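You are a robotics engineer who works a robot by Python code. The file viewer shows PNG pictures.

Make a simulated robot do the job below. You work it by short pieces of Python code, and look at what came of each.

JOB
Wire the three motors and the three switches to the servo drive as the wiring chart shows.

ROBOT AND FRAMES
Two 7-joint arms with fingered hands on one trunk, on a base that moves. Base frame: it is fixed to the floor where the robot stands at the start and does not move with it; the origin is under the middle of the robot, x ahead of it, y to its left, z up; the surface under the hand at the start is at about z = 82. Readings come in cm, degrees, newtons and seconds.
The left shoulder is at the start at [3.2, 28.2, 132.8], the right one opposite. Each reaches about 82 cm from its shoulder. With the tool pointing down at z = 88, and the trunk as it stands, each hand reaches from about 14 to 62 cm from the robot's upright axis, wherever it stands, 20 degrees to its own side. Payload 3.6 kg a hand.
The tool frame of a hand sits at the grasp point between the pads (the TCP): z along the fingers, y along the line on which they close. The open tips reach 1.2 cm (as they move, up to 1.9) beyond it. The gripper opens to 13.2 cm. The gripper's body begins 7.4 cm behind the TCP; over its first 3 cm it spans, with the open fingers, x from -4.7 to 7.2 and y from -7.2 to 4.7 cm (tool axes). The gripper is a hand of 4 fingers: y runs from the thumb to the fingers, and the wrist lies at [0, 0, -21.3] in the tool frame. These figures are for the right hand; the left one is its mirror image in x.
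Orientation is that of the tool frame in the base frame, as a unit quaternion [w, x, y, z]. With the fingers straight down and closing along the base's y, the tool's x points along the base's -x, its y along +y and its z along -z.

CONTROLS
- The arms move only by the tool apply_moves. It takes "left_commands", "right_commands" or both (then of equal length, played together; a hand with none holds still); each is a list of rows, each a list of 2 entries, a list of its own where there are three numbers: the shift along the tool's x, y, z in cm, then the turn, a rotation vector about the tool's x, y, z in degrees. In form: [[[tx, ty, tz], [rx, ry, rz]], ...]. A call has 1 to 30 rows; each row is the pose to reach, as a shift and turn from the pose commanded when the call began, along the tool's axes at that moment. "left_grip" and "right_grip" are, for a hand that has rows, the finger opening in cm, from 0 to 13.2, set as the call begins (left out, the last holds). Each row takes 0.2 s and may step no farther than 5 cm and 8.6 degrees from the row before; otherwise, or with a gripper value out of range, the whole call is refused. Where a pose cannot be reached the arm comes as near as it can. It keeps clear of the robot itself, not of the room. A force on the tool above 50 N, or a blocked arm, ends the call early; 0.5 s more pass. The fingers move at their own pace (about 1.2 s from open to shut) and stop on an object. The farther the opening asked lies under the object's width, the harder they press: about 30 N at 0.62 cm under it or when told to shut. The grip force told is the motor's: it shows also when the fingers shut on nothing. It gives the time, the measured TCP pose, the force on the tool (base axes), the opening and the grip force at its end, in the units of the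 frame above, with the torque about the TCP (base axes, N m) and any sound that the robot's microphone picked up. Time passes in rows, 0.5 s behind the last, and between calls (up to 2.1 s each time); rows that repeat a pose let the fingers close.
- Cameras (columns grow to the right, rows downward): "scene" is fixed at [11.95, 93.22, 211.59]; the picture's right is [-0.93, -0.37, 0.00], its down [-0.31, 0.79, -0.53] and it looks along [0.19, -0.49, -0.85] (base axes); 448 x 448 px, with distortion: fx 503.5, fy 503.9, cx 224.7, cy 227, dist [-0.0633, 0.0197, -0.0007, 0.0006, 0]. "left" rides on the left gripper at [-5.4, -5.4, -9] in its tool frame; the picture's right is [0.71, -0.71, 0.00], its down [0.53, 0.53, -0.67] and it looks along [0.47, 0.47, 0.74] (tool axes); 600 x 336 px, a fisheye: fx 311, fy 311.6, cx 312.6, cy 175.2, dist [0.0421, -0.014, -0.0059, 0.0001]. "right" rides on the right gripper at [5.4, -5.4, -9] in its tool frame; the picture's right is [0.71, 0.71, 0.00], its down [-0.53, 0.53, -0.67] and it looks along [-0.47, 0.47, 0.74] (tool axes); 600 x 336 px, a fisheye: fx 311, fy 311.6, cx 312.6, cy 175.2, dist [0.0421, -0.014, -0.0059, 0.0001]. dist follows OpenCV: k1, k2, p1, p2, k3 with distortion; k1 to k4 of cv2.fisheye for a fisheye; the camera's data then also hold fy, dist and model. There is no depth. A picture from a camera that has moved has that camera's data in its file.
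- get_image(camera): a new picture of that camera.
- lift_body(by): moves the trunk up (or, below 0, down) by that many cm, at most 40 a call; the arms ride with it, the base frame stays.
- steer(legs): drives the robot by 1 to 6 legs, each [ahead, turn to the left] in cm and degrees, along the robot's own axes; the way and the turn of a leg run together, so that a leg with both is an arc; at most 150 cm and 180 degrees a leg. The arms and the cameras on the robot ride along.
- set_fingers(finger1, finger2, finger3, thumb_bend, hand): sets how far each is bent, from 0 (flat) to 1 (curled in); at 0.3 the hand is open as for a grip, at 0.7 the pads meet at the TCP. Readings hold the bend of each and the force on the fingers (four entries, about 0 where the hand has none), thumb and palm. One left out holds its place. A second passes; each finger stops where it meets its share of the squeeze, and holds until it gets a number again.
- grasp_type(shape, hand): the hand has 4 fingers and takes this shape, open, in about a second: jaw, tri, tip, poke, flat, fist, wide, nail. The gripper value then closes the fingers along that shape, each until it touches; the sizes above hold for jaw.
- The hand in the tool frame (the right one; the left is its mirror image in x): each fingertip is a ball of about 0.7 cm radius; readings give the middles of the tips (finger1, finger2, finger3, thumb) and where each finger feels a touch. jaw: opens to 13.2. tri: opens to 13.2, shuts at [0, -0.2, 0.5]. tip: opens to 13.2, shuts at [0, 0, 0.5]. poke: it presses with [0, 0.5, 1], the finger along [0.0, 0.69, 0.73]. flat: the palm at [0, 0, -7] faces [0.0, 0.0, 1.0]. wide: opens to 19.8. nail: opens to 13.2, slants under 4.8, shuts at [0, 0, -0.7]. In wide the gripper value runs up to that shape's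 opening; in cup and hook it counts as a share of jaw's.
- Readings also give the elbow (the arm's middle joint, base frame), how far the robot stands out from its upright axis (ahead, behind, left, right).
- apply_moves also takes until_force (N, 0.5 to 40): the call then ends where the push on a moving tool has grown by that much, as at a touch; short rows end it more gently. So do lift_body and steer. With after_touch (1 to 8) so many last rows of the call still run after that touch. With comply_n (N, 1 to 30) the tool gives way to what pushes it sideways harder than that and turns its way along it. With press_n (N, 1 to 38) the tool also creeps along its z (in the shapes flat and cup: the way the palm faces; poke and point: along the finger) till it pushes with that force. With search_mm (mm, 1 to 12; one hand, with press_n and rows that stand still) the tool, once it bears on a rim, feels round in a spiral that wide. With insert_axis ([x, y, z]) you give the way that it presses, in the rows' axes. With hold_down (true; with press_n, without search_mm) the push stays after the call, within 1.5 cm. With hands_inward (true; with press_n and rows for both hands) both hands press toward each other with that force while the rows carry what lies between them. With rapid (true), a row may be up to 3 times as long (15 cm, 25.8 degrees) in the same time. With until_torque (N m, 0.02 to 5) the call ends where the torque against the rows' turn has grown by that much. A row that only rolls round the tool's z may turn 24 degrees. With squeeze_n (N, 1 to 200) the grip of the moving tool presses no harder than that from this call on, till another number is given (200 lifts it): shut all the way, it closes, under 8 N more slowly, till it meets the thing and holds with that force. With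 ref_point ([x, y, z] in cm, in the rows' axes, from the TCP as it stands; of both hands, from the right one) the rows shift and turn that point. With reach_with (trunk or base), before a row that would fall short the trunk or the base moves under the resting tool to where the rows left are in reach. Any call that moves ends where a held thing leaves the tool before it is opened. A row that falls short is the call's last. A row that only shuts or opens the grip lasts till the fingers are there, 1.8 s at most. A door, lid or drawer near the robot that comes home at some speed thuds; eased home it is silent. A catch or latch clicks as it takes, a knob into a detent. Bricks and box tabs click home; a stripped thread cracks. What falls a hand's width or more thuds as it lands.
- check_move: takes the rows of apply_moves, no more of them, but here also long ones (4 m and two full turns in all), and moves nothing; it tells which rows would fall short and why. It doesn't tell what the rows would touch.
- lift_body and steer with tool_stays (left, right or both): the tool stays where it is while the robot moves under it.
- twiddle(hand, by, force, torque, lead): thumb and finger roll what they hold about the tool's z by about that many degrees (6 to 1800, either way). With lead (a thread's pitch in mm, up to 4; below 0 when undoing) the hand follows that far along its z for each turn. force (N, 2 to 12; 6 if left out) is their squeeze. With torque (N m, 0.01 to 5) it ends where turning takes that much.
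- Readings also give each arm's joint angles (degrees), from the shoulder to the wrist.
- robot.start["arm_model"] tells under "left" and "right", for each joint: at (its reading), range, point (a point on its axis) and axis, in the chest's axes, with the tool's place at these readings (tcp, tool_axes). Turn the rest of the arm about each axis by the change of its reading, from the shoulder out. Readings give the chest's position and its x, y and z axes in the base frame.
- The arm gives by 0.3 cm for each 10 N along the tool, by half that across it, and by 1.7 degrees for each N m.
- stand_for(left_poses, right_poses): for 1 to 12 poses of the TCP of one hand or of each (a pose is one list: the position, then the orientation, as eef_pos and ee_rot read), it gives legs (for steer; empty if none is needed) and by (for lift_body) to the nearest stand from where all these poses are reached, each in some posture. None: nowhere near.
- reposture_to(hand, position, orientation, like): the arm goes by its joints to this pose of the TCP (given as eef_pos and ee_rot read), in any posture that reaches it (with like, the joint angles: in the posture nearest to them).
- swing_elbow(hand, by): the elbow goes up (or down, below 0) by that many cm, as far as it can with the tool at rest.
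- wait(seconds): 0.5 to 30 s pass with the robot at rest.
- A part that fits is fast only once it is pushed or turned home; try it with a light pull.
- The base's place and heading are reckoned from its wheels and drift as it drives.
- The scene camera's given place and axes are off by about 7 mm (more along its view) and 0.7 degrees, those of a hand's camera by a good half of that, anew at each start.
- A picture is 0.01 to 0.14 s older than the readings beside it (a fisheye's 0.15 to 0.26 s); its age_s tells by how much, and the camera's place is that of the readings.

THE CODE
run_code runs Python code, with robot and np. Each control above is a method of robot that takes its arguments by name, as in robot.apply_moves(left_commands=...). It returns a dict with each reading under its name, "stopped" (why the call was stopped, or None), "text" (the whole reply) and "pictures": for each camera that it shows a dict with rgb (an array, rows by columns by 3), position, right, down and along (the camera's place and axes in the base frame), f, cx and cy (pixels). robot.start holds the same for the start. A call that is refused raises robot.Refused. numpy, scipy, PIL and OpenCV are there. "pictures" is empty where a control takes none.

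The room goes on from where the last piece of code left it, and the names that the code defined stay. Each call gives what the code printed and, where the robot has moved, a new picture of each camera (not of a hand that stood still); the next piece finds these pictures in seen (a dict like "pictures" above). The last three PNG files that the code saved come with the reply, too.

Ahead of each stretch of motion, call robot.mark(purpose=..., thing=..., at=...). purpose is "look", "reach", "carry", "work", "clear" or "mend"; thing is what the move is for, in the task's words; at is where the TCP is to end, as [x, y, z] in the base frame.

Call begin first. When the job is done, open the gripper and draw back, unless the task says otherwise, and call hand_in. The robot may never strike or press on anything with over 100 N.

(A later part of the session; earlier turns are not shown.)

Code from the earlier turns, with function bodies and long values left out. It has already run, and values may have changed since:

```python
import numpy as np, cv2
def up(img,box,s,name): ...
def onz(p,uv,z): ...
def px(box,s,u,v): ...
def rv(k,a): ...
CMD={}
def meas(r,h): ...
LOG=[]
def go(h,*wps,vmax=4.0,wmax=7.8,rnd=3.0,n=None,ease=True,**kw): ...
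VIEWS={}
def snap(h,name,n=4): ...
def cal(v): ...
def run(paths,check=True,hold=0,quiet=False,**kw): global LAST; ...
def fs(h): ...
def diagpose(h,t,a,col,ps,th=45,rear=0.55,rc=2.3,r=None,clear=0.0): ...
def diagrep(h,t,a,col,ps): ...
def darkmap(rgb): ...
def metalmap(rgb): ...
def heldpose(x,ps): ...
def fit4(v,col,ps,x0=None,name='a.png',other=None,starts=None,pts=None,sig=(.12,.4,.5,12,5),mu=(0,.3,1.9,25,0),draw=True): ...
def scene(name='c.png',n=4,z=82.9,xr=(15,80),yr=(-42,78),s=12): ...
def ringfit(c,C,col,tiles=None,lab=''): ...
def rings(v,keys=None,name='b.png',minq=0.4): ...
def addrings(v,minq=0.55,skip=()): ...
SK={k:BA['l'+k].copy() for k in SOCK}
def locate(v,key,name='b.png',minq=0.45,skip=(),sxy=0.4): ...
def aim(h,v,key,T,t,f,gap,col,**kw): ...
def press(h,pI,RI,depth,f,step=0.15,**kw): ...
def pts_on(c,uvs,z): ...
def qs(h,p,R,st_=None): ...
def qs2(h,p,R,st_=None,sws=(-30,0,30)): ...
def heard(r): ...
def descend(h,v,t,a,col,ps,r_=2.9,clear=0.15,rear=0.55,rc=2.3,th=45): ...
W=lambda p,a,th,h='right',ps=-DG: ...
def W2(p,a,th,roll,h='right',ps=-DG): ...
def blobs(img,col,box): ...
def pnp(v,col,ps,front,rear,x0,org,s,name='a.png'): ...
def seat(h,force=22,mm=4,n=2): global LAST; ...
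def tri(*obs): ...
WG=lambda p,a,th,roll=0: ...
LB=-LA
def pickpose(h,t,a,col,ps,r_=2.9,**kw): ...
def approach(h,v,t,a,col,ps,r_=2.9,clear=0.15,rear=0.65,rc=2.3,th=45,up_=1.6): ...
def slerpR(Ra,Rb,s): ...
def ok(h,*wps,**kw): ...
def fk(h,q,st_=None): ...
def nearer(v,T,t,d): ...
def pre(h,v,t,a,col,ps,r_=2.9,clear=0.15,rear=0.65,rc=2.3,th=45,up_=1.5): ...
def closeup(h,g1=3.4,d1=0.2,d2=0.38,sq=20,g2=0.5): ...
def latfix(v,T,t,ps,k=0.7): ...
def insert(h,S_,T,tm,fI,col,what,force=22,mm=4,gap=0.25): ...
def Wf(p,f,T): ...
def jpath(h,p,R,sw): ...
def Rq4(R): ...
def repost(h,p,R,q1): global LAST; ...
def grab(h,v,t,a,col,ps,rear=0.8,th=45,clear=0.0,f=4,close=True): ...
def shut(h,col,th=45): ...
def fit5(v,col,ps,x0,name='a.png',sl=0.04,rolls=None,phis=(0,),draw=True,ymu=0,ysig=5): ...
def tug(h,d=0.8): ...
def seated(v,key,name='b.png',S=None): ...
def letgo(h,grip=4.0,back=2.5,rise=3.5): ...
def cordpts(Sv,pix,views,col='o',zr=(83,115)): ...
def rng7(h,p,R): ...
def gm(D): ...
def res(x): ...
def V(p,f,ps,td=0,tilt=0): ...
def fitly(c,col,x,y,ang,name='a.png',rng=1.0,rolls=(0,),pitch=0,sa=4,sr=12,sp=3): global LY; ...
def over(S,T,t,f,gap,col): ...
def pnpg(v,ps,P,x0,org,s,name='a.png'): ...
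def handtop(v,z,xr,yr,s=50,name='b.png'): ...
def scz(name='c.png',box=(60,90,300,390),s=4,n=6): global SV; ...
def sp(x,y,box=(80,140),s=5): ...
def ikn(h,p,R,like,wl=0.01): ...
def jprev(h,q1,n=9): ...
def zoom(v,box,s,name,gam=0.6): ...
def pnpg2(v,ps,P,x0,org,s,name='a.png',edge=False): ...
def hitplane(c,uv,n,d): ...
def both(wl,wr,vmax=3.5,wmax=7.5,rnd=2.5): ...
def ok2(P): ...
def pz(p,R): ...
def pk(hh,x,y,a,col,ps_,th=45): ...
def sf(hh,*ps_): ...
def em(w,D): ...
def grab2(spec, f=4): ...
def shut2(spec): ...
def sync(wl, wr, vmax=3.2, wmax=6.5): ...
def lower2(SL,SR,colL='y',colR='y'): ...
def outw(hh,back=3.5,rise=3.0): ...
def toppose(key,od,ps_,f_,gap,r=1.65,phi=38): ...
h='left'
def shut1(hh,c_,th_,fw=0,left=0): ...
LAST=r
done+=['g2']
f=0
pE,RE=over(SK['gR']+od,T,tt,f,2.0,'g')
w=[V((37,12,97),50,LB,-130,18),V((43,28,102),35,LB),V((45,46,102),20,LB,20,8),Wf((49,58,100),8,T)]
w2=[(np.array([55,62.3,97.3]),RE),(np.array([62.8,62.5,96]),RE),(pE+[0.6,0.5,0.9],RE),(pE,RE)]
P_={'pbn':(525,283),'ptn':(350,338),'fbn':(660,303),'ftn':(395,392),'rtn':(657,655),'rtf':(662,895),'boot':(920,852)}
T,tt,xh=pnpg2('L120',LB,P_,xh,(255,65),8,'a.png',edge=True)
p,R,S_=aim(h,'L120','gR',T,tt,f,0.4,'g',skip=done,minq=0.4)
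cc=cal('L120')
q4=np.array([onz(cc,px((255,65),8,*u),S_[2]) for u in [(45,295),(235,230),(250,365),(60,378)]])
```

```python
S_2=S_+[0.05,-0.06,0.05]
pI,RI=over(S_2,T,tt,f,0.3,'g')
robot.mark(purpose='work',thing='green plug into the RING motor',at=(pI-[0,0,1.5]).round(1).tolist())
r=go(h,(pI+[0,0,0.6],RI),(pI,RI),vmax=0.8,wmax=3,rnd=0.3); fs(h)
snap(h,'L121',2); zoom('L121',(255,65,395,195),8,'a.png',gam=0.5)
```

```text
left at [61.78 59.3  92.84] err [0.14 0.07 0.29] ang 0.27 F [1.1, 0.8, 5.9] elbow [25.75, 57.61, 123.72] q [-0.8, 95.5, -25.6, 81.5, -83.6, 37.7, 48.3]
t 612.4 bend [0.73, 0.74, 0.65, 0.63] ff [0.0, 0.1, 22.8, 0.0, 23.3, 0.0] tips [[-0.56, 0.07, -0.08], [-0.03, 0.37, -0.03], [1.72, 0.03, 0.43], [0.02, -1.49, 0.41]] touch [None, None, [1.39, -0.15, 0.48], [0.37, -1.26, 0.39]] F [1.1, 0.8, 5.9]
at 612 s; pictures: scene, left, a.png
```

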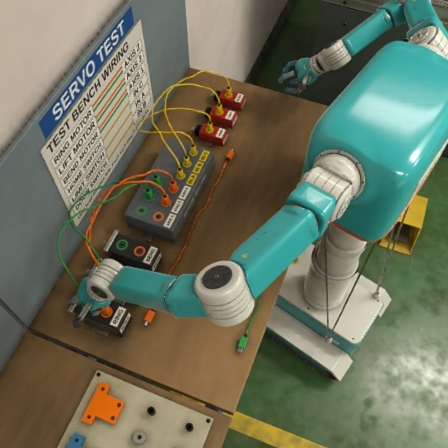

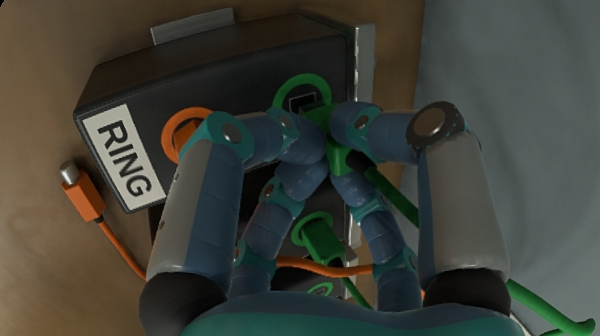

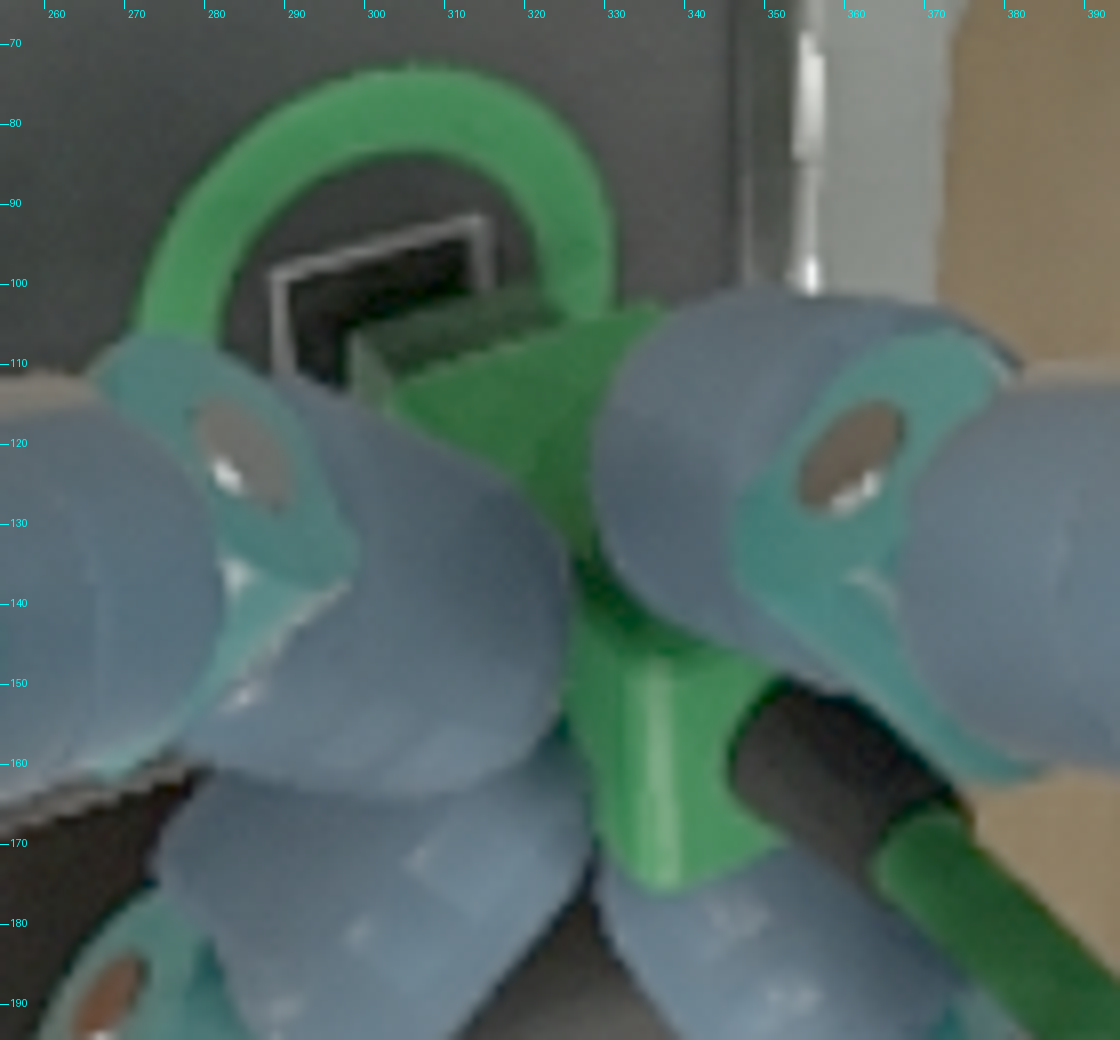

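```python
p,R=CMD[h]; z0=meas(LAST,h)[0][2]
r=press(h,p+[-0.03,0,0],R,2.8,19,step=0.15); fs(h); heard(r); print('sank',z0-meas(r,h)[0][2],r['stopped'])
snap(h,'L122',2); zoom('L122',(255,65,395,195),8,'a.png',gam=0.5)
```

```text
left at [61.9  59.24 91.78] err [0.29 0.01 1.93] ang 0.47 F [-2.6, 0.1, 6.1] elbow [26.12, 57.24, 123.07] q [0.1, 93.7, -26.3, 80.3, -84.7, 37.6, 47.7]
t 616.6 bend [0.73, 0.74, 0.64, 0.63] ff [0.1, 0.0, 22.4, 0.0, 23.8, 0.0] tips [[-0.56, 0.07, -0.08], [-0.03, 0.37, -0.03], [1.72, 0.03, 0.43], [0.02, -1.49, 0.41]] touch [None, None, [1.5, -0.29, 0.61], [0.15, -1.29, 0.41]] F [-2.6, 0.1, 6.1]
sank 1.0600000000000023 stopped in row 19 (left hand): the force on the tool changed by as much as was asked; the commanded pose now lies on the row's line, as far along as the tool got
at 617 s; pictures: scene, left, a.png
```

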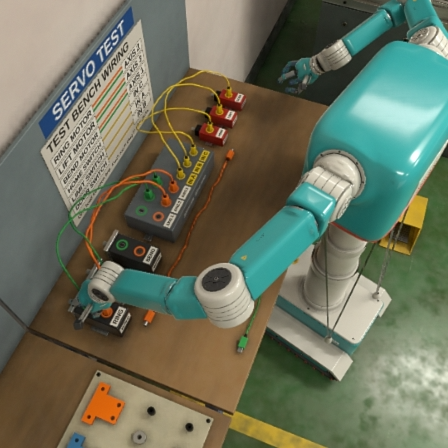

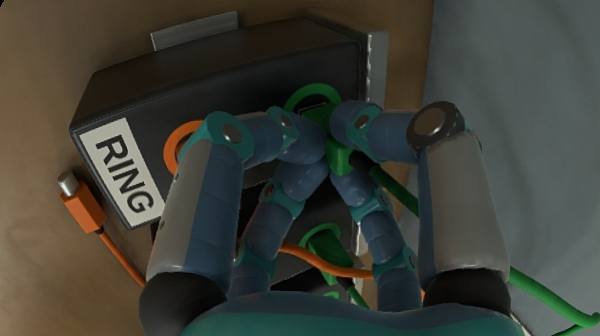

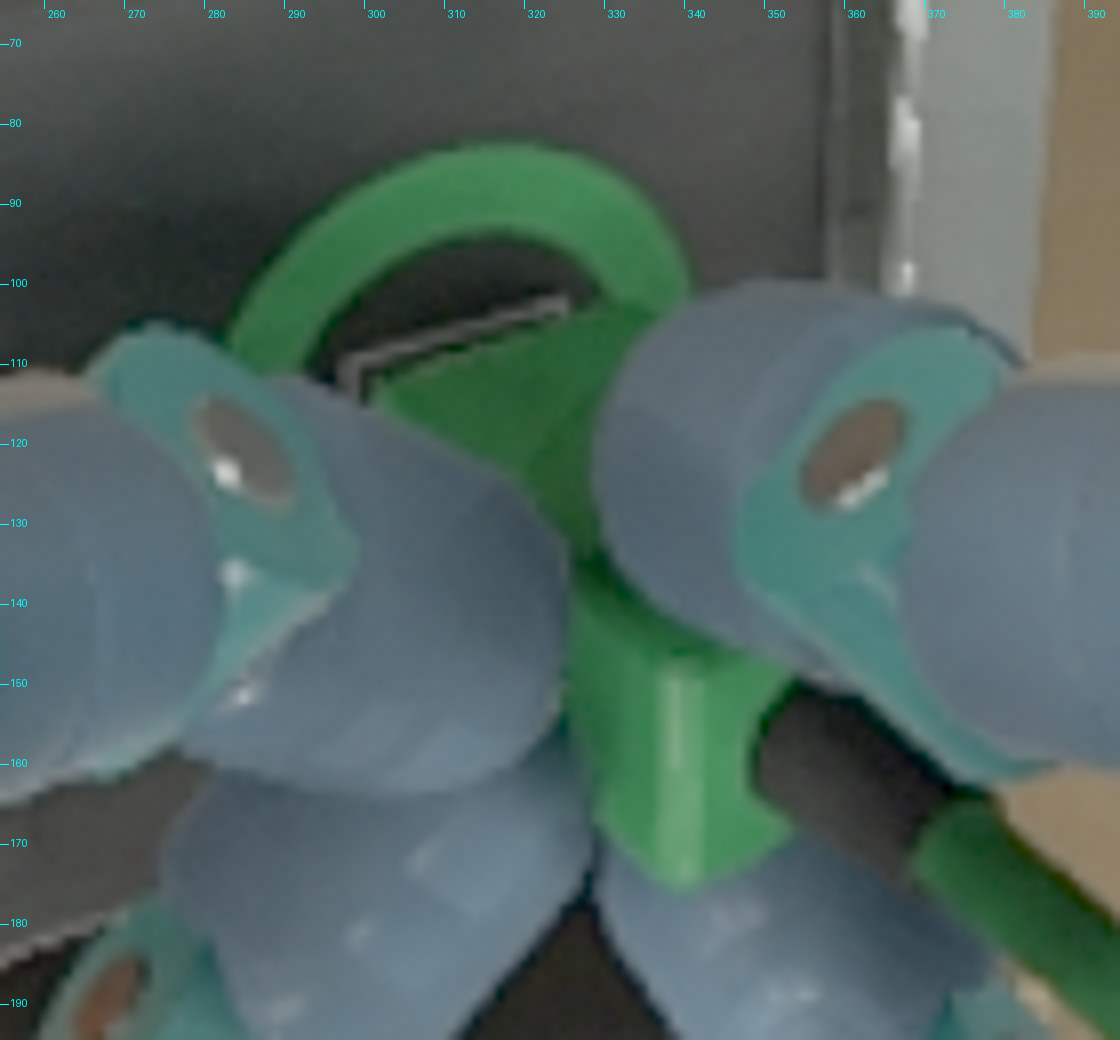

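```python
for tx in LOG[-3:]:
    print([l for l in tx.split('\n') if l.startswith(('t:','left_eef','left_contact','left_torque','left_touch','left_finger forces'))])
p,R=meas(LAST,h); print(R)
for nme,q in [('f1 k2',[-1.8,0,-1.3]),('f1 k1',[-3.7,0,-3.2]),('f1 base',[-3.6,0,-7.4]),('f2 k1',[0,3.7,-3.2]),('f2 base',[0,3.6,-7.4]),('palm',[0,0,-7]),('rim',[-3.2,3.2,-7.4])]:
    print(nme,(p+R@np.array(q)).round(1))
print(SK['oR']+[-0.5,-0.48,-0.08]); up(VIEWS['L122']['rgb'],(100,60,450,336),3.5,'b.png'); scz(box=(50,240,170,350),s=8)
```

```text
['t: 611.0', 'left_eef_pos: [62.39, 59.37, 94.33]', 'left_contact_force: [-0.2, 0.8, 2.7]', 'left_torque: [-0.07, 0.12, -0.08]', 'left_finger forces: [0.1, 0.0, 22.4, 0.1, 22.7, 0.0]', 'left_touch: [-, -, [1.42, -0.24, 0.54], [0.27, -1.3, 0.33]]']
['t: 612.4', 'left_eef_pos: [61.78, 59.3, 92.84]', 'left_contact_force: [1.1, 0.8, 5.9]', 'left_torque: [-0.15, 0.25, -0.05]', 'left_finger forces: [0.0, 0.1, 22.8, 0.0, 23.3, 0.0]', 'left_touch: [-, -, [1.39, -0.15, 0.48], [0.37, -1.26, 0.39]]']
['t: 616.6', 'left_eef_pos: [61.9, 59.24, 91.78]', 'left_contact_force: [-2.6, 0.1, 6.1]', 'left_torque: [-0.16, 0.39, 0.01]', 'left_finger forces: [0.1, 0.0, 22.4, 0.0, 23.8, 0.0]', 'left_touch: [-, -, [1.5, -0.29, 0.61], [0.15, -1.29, 0.41]]']
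[[ 0.60771063 -0.65237603  0.45287229]
 [-0.73719211 -0.67548951  0.01617744]
 [ 0.29535671 -0.34368508 -0.89142862]]
f1 k2 [60.2 60.5 92.4]
f1 k1 [58.2 61.9 93.5]
f1 base [56.4 61.8 97.3]
f2 k1 [58.  56.7 93.4]
f2 base [56.2 56.7 97.1]
palm [58.7 59.1 98. ]
rim [54.5 59.3 96.3]
[57.48876234 58.96412952 88.81555094]
at 617 s; pictures: b.png, c.png
```

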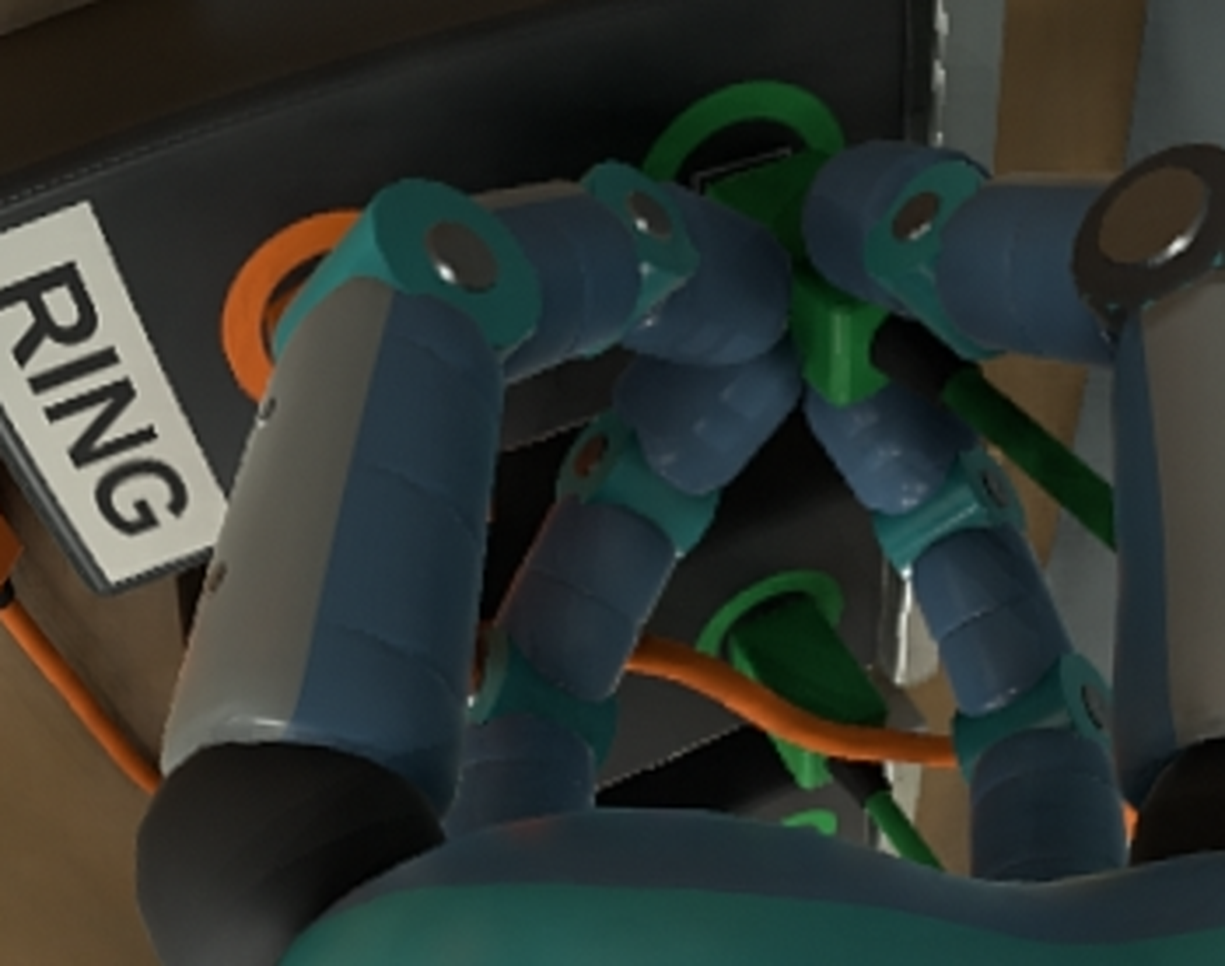

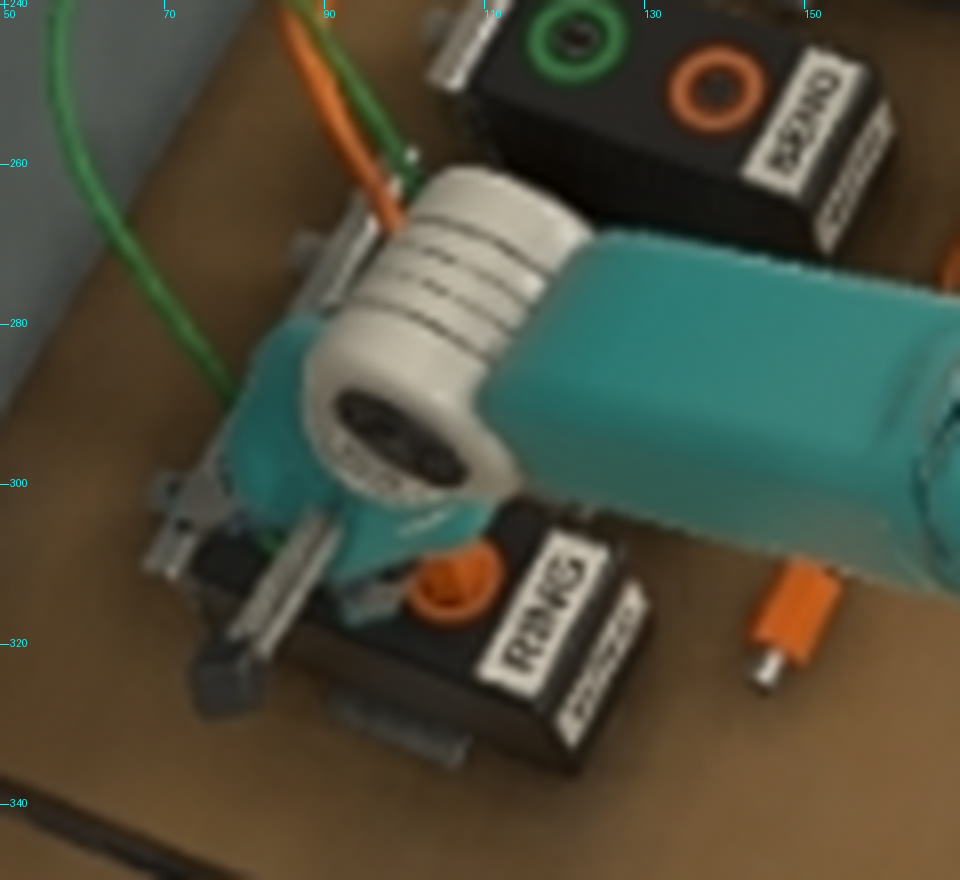

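```python
p,R=CMD[h]; print(p,meas(LAST,h)[0])
r=run({h:[(p+[-0.1,0,0],R)]},quiet=True); fs(h)
r=seat(h,28,2); snap(h,'L123',2); zoom('L123',(255,65,395,195),8,'a.png',gam=0.5)
```

```text
[61.9  59.24 91.78] [61.9  59.24 91.78]
t 616.9 bend [0.73, 0.74, 0.64, 0.63] ff [0.1, 0.0, 21.6, 0.1, 23.9, 0.0] tips [[-0.56, 0.07, -0.08], [-0.03, 0.37, -0.03], [1.72, 0.03, 0.43], [0.02, -1.49, 0.41]] touch [None, None, [1.47, -0.33, 0.66], [0.22, -1.31, 0.38]] F [-1.5, 2.4, 7.2]
[61.71 59.19 92.1 ] moved [-0.09 -0.05  0.32] stopped None
t 633.4 bend [0.72, 0.74, 0.64, 0.64] ff [0.1, 0.0, 21.8, 0.1, 23.0, 0.0] tips [[-0.56, 0.04, 0.02], [-0.03, 0.37, -0.03], [1.73, -0.01, 0.46], [0.02, -1.49, 0.41]] touch [None, None, [1.53, -0.22, 0.52], [0.22, -1.29, 0.42]] F [0.8, 2.8, 4.8]
at 633 s; pictures: scene, a.png
```

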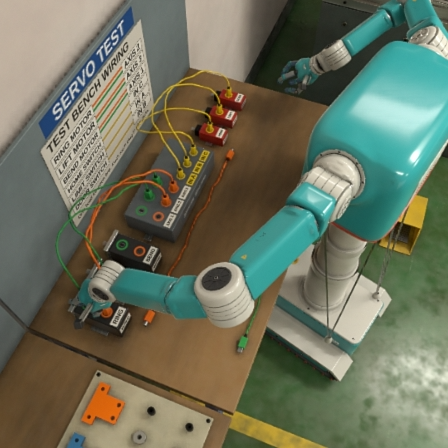

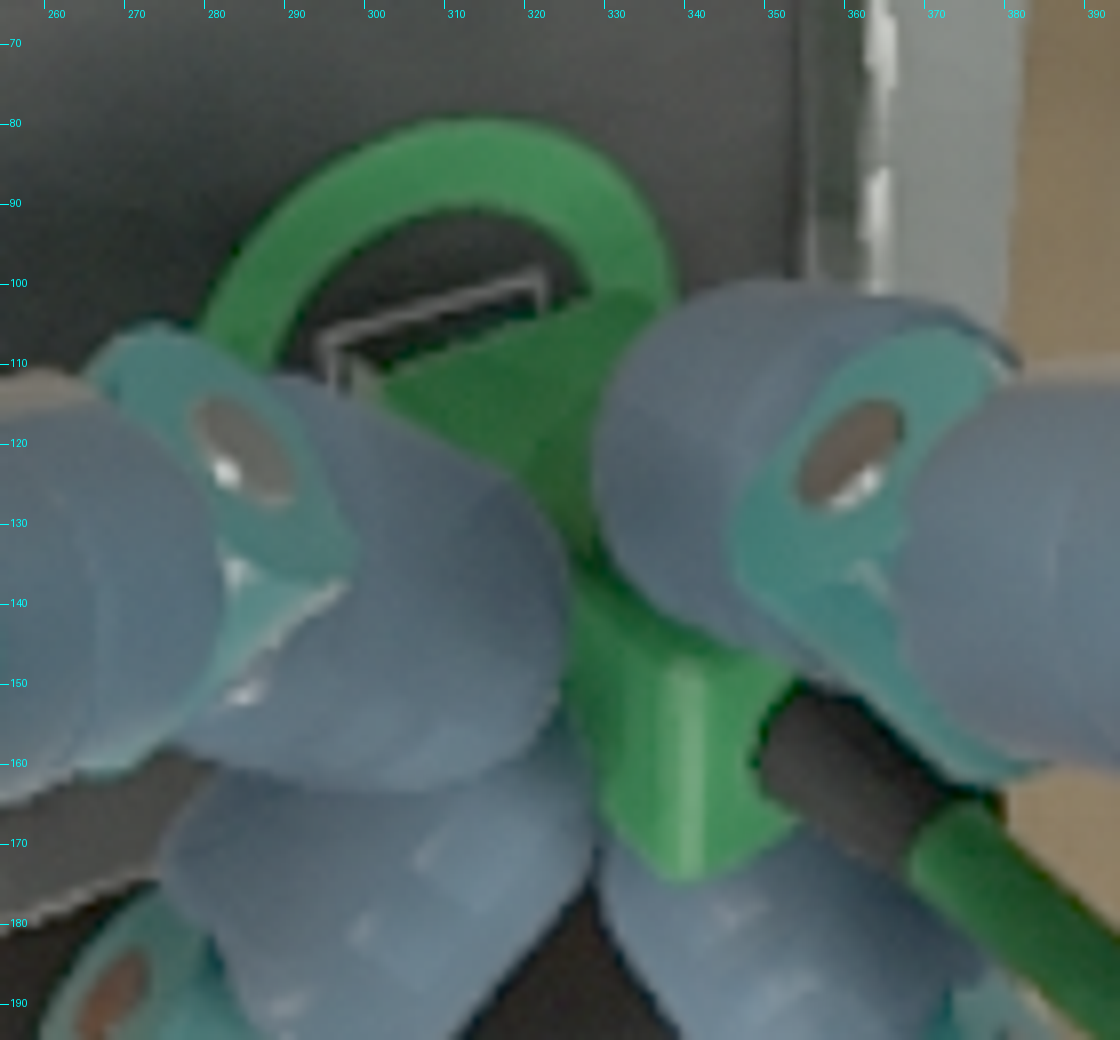

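```python
P_={'fbn':(650,286),'ftn':(380,392),'rtn':(688,652),'rtf':(685,890),'boot':(955,843)}
T2,t2,x2=pnpg2('L123',LB,P_,xh,(255,65),8,'a.png',edge=True)
pm,Rm=VIEWS['L123']['pose']; aw=Rm@T2[:,2]; print('axis tilt',aw[:2]*57.3,'tip',pm+Rm@(t2+1.2*T2[:,2]),'front',pm+Rm@t2,'slot dir',np.degrees(np.arctan((Rm@T2[:,0])[1]/(Rm@T2[:,0])[0])))
cc=cal('L123'); q4=np.array([onz(cc,px((255,65),8,*u),88.82) for u in [(328,340),(540,275)]]); print(q4)
print(locate('L123','gR',skip=done,minq=0.3)); print(LAST['text'])
```

```text
res [ 0.6  0.9 -0.7 -1.   0.   1.3 -0.3 -0.2  0.5 -1.6 -0.  -0.3 -0.4] phi 30.5 yaw -1.0 roll -1.6
tip [-0.3   0.52  3.65]
axis tilt [-3.41708505  1.37739866] tip [62.84849117 59.13951351 88.58460807] front [62.92005316 59.11066747 89.78212499] slot dir -0.09402891899461524
[[62.19176991 59.5461314  88.82      ]
 [63.57428105 59.57865002 88.82      ]]
gR off [-0.63 -0.29  0.  ] r 1.614 1.105 q 0.40
shift [-0.6  -0.32 -0.05] cost 1.3
[62.85227803 59.09850367 88.84868207]
t: 633.4
left_eef_pos: [61.71, 59.19, 92.1]
left_ee_rot: [-0.104, 0.89, -0.391, 0.21]
left_contact_force: [0.8, 2.8, 4.8]
left_mean force: [-1.27, 1.05, 4.6]
left_torque: [-0.09, 0.25, -0.09]
left_width: 2.08
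left_finger_force: 20.1
left_shape: jaw
left_bend: [0.72, 0.74, 0.64, 0.64]
left_finger forces: [0.1, 0.0, 21.8, 0.1, 23.0, 0.0]
left_fingertips: [[-0.56, 0.04, 0.02], [-0.03, 0.37, -0.03], [1.73, -0.01, 0.46], [0.02, -1.49, 0.41]]
left_touch: [-, -, [1.53, -0.22, 0.52], [0.22, -1.29, 0.42]]
left_joint angles: [-0.4, 94.6, -26.5, 81.3, -84.7, 36.8, 48.5]
left_elbow: [26.05, 57.54, 123.47]
right_eef_pos: [40.35, -34.86, 91.31]
right_ee_rot: [0.135, 0.862, 0.358, 0.333]
right_contact_force: [0.1, -0.2, -0.5]
right_mean force: [-0.01, 0.02, 0.0]
right_torque: [0.0, 0.03, -0.01]
right_width: 3.62
right_finger_force: 0.1
right_shape: jaw
right_bend: [0.59, 0.59, 0.59, 0.59]
right_finger forces: [0.1, 0.0, 0.1, 0.0, 0.1, 0.0]
right_fingertips: [[2.46, -0.06, 0.48], [-0.04, 2.52, 0.45], [-2.58, -0.02, 0.53], [-0.01, -2.49, 0.54]]
right_joint angles: [43.9, 71.1, -72.3, 131.5, 19.3, -56.8, 120.5]
right_elbow: [9.08, -56.34, 116.06]
left joints allow a turn about the tool's z of: [220.0, -120.0]
the left tool went since the first touch: [-0.04, -0.06, 0.24]
trunk travel left (down, up): [-49.9, 17.7]
robot x, y, heading: [5.44, 0.91, -15.1]
stands out: [46.3, 25.9, 79.6, 61.2]
chest position: [5.8, 1.29, 122.12]
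chest axes: [[0.9645, -0.2638, -0.0103], [0.2639, 0.9646, 0.0], [0.0099, -0.0027, 0.9999]]
at 633 s; pictures: a.png, b.png
```

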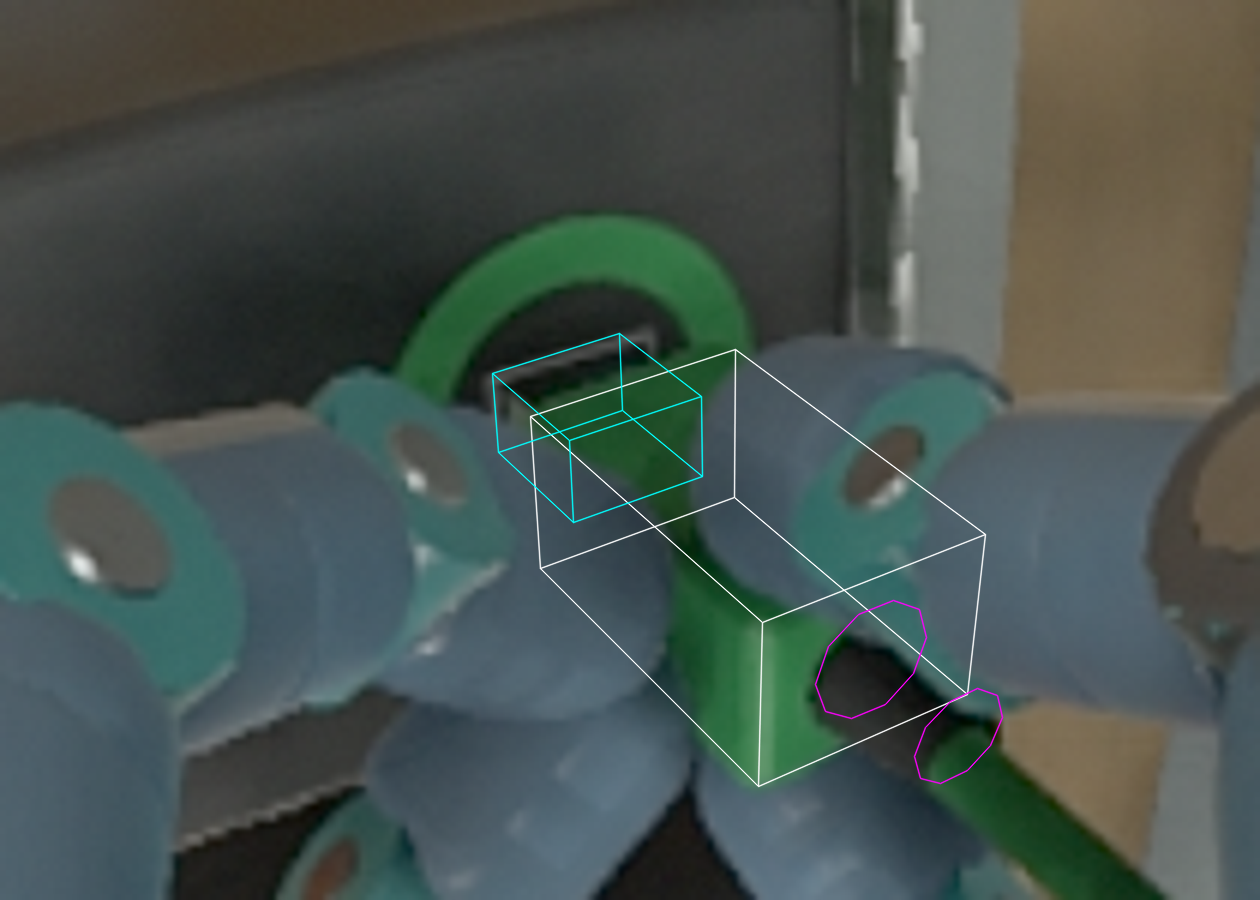

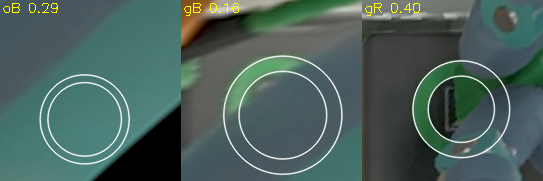

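```python
p,R=CMD[h]; z0=meas(LAST,h)[0][2]
path=[(p+[-0.12,0.03,-0.1],R),(p+[-0.22,0.05,-0.25],R)]+[(p+[-0.22-0.12*d,0.05,-0.25-d],R) for d in np.arange(0.2,2.3,0.2)]
r=run({h:path},until_force=25); fs(h); heard(r); print('sank',z0-meas(r,h)[0][2],r['stopped'],r['left_torque'])
snap(h,'L124',2); zoom('L124',(255,65,395,195),8,'a.png',gam=0.5)
```

```text
left at [61.79 59.24 91.69] err [0.56 0.   2.04] ang 1.43 F [-4.0, -0.6, 7.3] elbow [25.43, 57.51, 123.48] q [-1.1, 94.2, -26.6, 81.3, -85.2, 34.7, 48.6]
t 636.6 bend [0.72, 0.74, 0.64, 0.64] ff [0.1, 0.0, 23.7, 0.0, 24.7, 0.0] tips [[-0.56, 0.04, 0.02], [-0.03, 0.37, -0.03], [1.73, -0.01, 0.46], [0.02, -1.49, 0.41]] touch [None, None, [1.44, -0.31, 0.64], [0.18, -1.26, 0.39]] F [-4.0, -0.6, 7.3]
sank 0.4099999999999966 stopped in row 13 (left hand): the force on the tool changed by as much as was asked; the commanded pose now lies on the row's line, as far along as the tool got [-0.12, 0.28, -0.03]
at 637 s; pictures: scene, left, a.png
```

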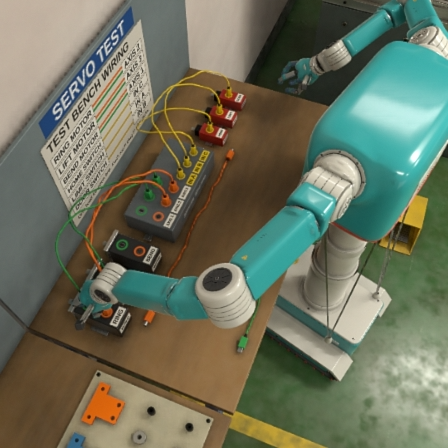

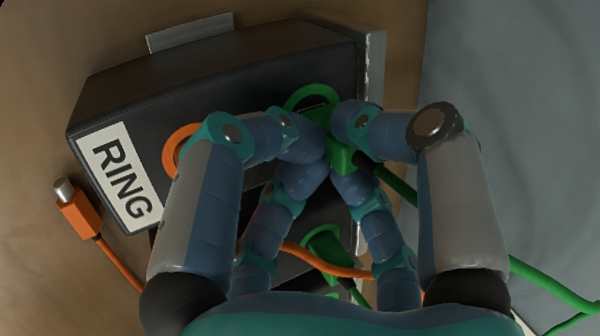

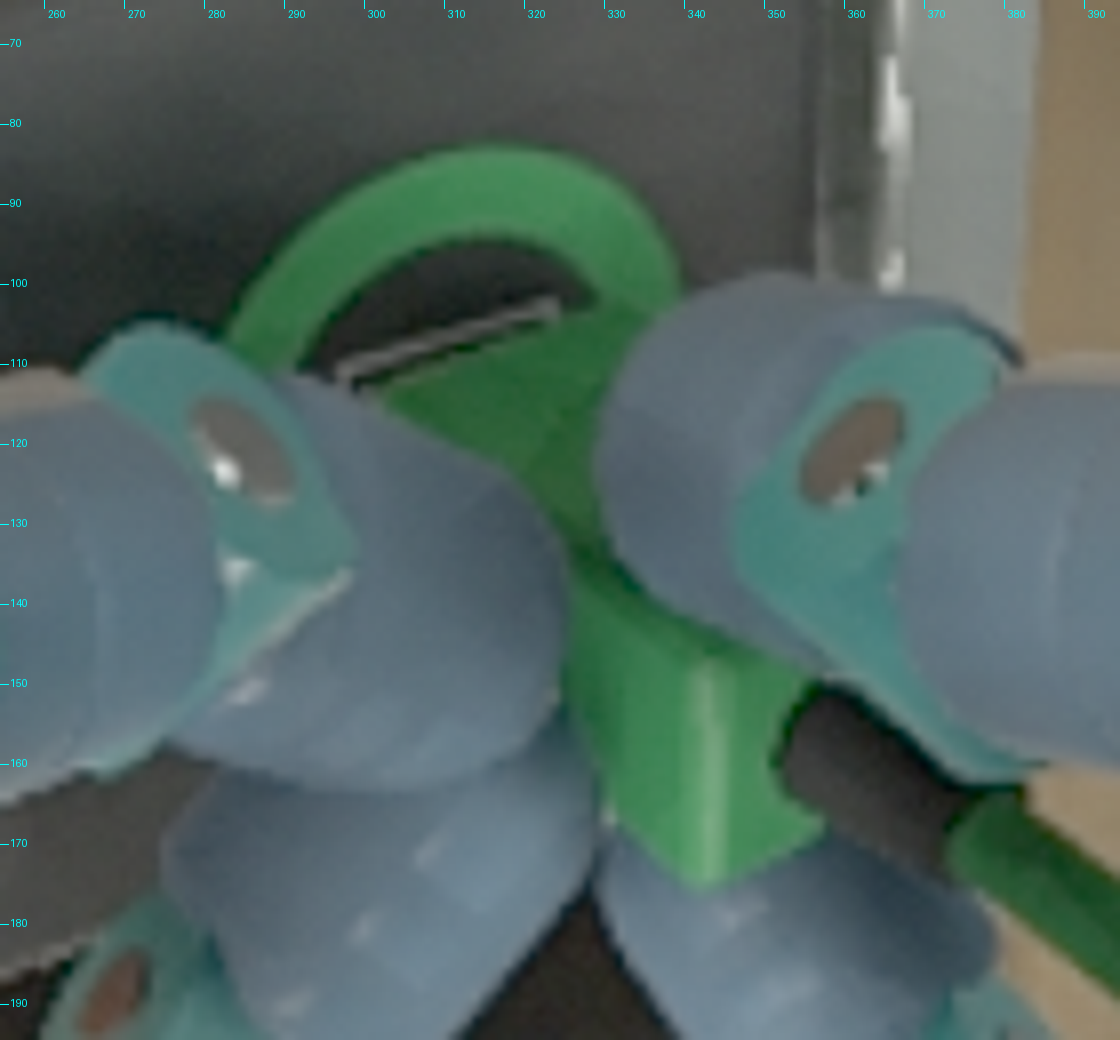

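```python
P_={'fbn':(640,295),'ftn':(372,395),'rtn':(708,652),'rtf':(703,892),'boot':(985,838)}
T2,t2,x2=pnpg2('L124',LB,P_,x2,(255,65),8,'a.png',edge=True)
pm,Rm=VIEWS['L124']['pose']; aw=Rm@T2[:,2]; print('axis tilt',aw[:2]*57.3,'tip',pm+Rm@(t2+1.2*T2[:,2]),'front',pm+Rm@t2,'slot dir',np.degrees(np.arctan((Rm@T2[:,0])[1]/(Rm@T2[:,0])[0])))
tp=VIEWS['L124']['tips']; m=tp[np.argsort(tp@LB)[:2]].mean(0); print('behind front',(t2-m)@T2[:,2],'norm',(t2-m)@T2[:,0],(t2-m)@T2[:,1])
for v in ('L120','L121','L122','L123','L124'):
    pm_,Rm_=VIEWS[v]['pose']; print(v,pm_,'z',(Rm_[:,2]).round(3),'tilt %.1f'%np.degrees(np.arccos(-Rm_[2,2])),'cmd',VIEWS[v]['cmd'][0].round(2))
cc=cal('L124'); q4=np.array([onz(cc,px((255,65),8,*u),88.82) for u in [(340,368),(555,303)]]); print(q4)
print(locate('L124','gR',skip=done,minq=0.25))
```

```text
res [ 0.4  0.5 -0.3 -0.5  0.4  1.2 -0.5 -0.1 -0.1 -1.6  0.2 -0.3 -0.1] phi 33.3 yaw -1.2 roll -0.3
tip [-0.38  0.59  3.53]
axis tilt [-4.791823   1.3020058] tip [62.86487254 59.19445674 88.25881301] front [62.96522485 59.1671896  89.45429865] slot dir -1.3399951704283046
behind front 2.392352509573514 norm 0.16184259250567412 -0.011344101335165125
L120 [62.39 59.37 94.33] z [ 0.522  0.023 -0.853] tilt 31.5 cmd [62.32 59.56 94.17]
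L121 [61.78 59.3  92.84] z [ 0.45   0.02  -0.893] tilt 26.8 cmd [61.64 59.23 92.55]
L122 [61.9  59.24 91.78] z [ 0.453  0.016 -0.891] tilt 26.9 cmd [61.9  59.24 91.78]
L123 [61.71 59.19 92.1 ] z [ 0.455  0.021 -0.89 ] tilt 27.1 cmd [61.71 59.19 92.1 ]
L124 [61.79 59.24 91.69] z [ 0.477  0.021 -0.879] tilt 28.5 cmd [61.79 59.24 91.69]
[[62.24061871 59.63277492 88.82      ]
 [63.62889576 59.63129718 88.82      ]]
gR off [-0.57 -0.23  0.  ] r 1.602 1.100 q 0.35
shift [-0.54 -0.26 -0.05] cost 1.2
[62.91169742 59.15420521 88.84309955]
at 637 s; pictures: a.png, b.png
```

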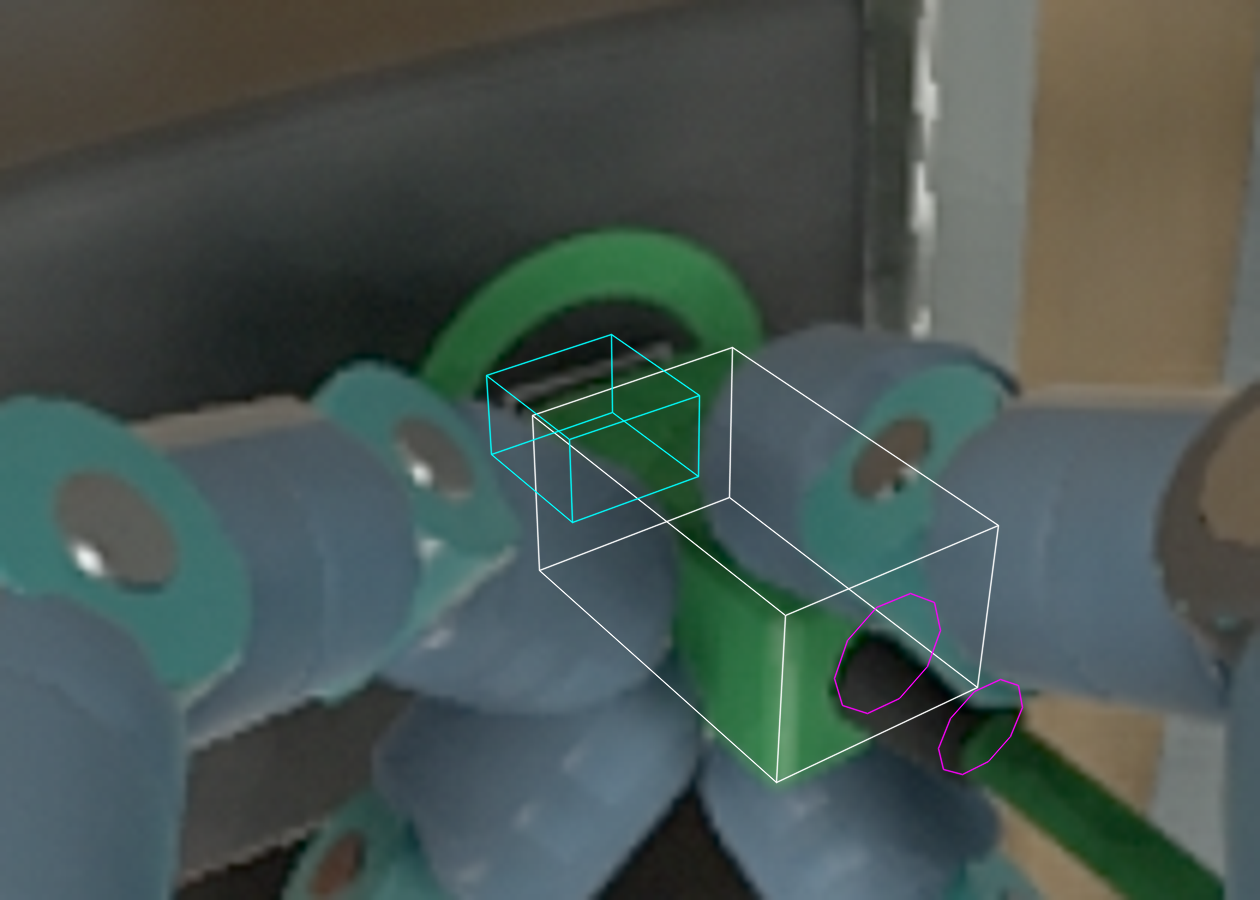

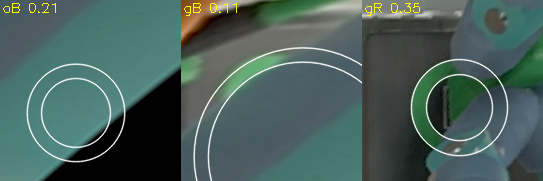

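```python
p,R=CMD[h]; z0=meas(LAST,h)[0][2]
robot.mark(purpose='mend',thing='wedged green plug in the RING motor',at=(p+[-0.3,0,-0.6]).round(1).tolist())
R1=rv(np.array([0,1.,0]),-1.0)@R
r=run({h:[(p+[-0.15,0,0.1],R),(p+[-0.35,0,0.12],R1),(p+[-0.35,0,0.12],R1)]}); fs(h); print(r['left_torque'])
snap(h,'L125',2); zoom('L125',(255,65,395,195),8,'a.png',gam=0.5)
```

```text
left at [61.72 59.22 91.65] err [ 0.28 -0.02 -0.16] ang 0.42 F [1.8, 2.2, 4.6] elbow [25.47, 57.37, 123.8] q [-3.2, 95.3, -26.1, 82.5, -84.4, 32.1, 49.0]
t 637.5 bend [0.72, 0.74, 0.64, 0.64] ff [0.0, 0.1, 22.5, 0.1, 24.5, 0.1] tips [[-0.56, 0.04, 0.02], [-0.03, 0.37, -0.03], [1.73, -0.01, 0.46], [0.02, -1.49, 0.41]] touch [None, None, [1.52, -0.39, 0.63], [0.21, -1.31, 0.42]] F [1.8, 2.2, 4.6]
[-0.17, 0.29, 0.02]
at 637 s; pictures: scene, a.png
```

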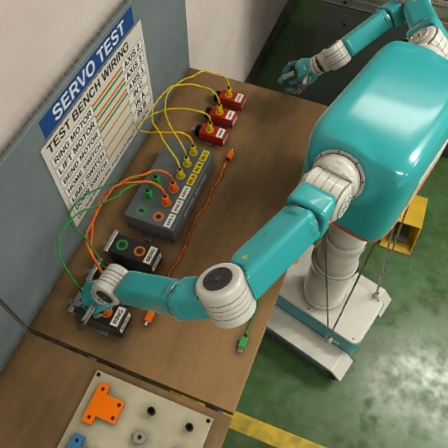

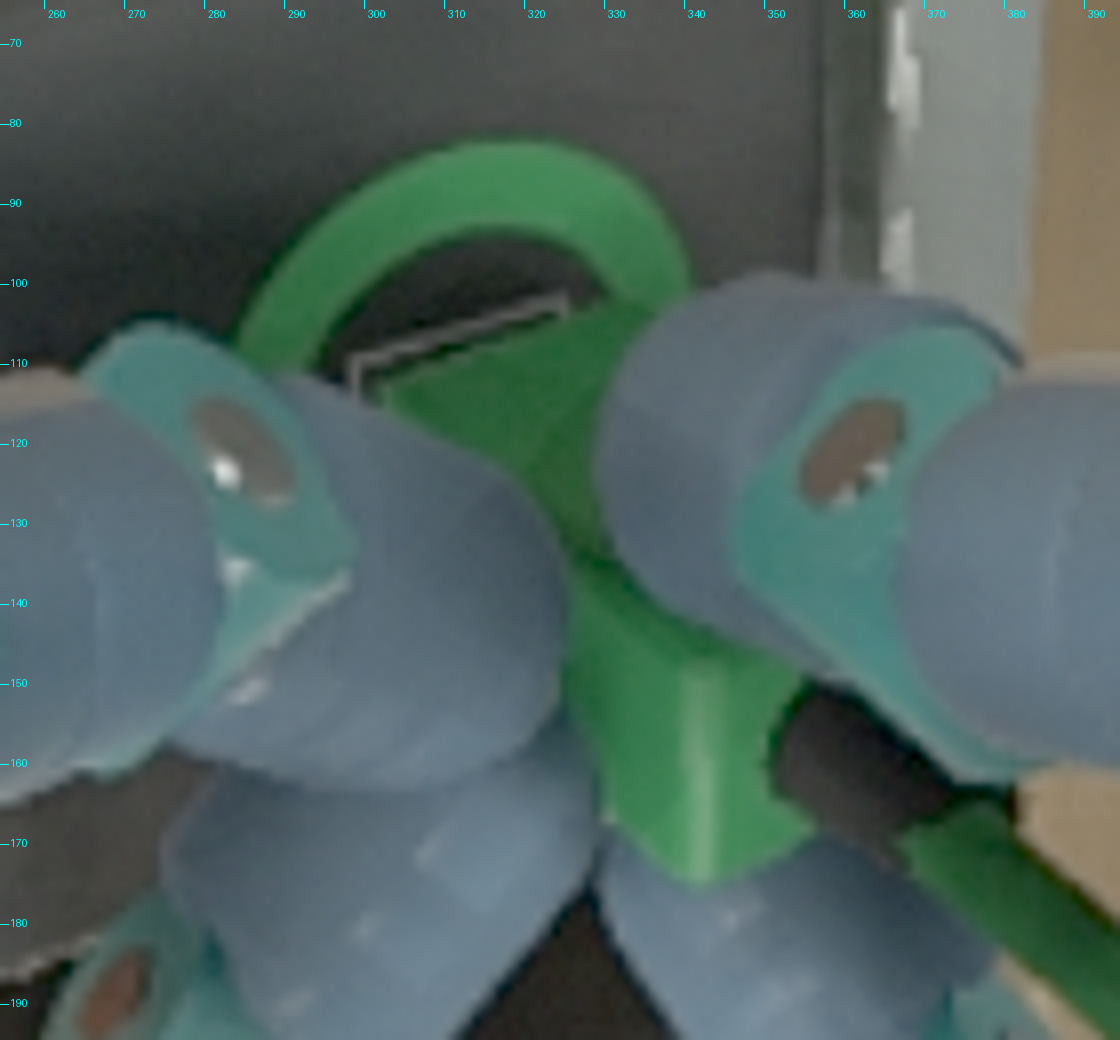

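```python
p,R=CMD[h]; z0=meas(LAST,h)[0][2]; print(p)
path=[(p+[-0.15,0.03,-0.05],R),(p+[-0.25,0.05,-0.15],R)]+[(p+[-0.25-0.15*d,0.05,-0.15-d],R) for d in np.arange(0.12,1.3,0.12)]
r=run({h:path},until_force=8); fs(h); heard(r); print('sank',z0-meas(r,h)[0][2],r['stopped'],r['left_torque'])
snap(h,'L126',2); zoom('L126',(255,65,395,195),8,'a.png',gam=0.5)
```

```text
[61.44 59.24 91.81]
left at [61.6  59.15 91.71] err [ 0.59 -0.14  1.25] ang 0.55 F [1.2, 0.7, 3.3] elbow [25.11, 57.66, 123.94] q [-3.6, 95.5, -26.0, 82.6, -84.0, 31.7, 48.7]
t 639.4 bend [0.72, 0.74, 0.64, 0.64] ff [0.0, 0.0, 23.7, 0.0, 24.0, 0.0] tips [[-0.56, 0.04, 0.02], [0.07, 0.32, -0.02], [1.73, -0.01, 0.46], [0.02, -1.49, 0.41]] touch [None, None, [1.47, -0.25, 0.53], [0.16, -1.28, 0.39]] F [1.2, 0.7, 3.3]
sank -0.05999999999998806 stopped in row 7 (left hand): the force on the tool changed by as much as was asked; the commanded pose now lies on the row's line, as far along as the tool got [-0.12, 0.27, 0.04]
at 639 s; pictures: scene, a.png
```

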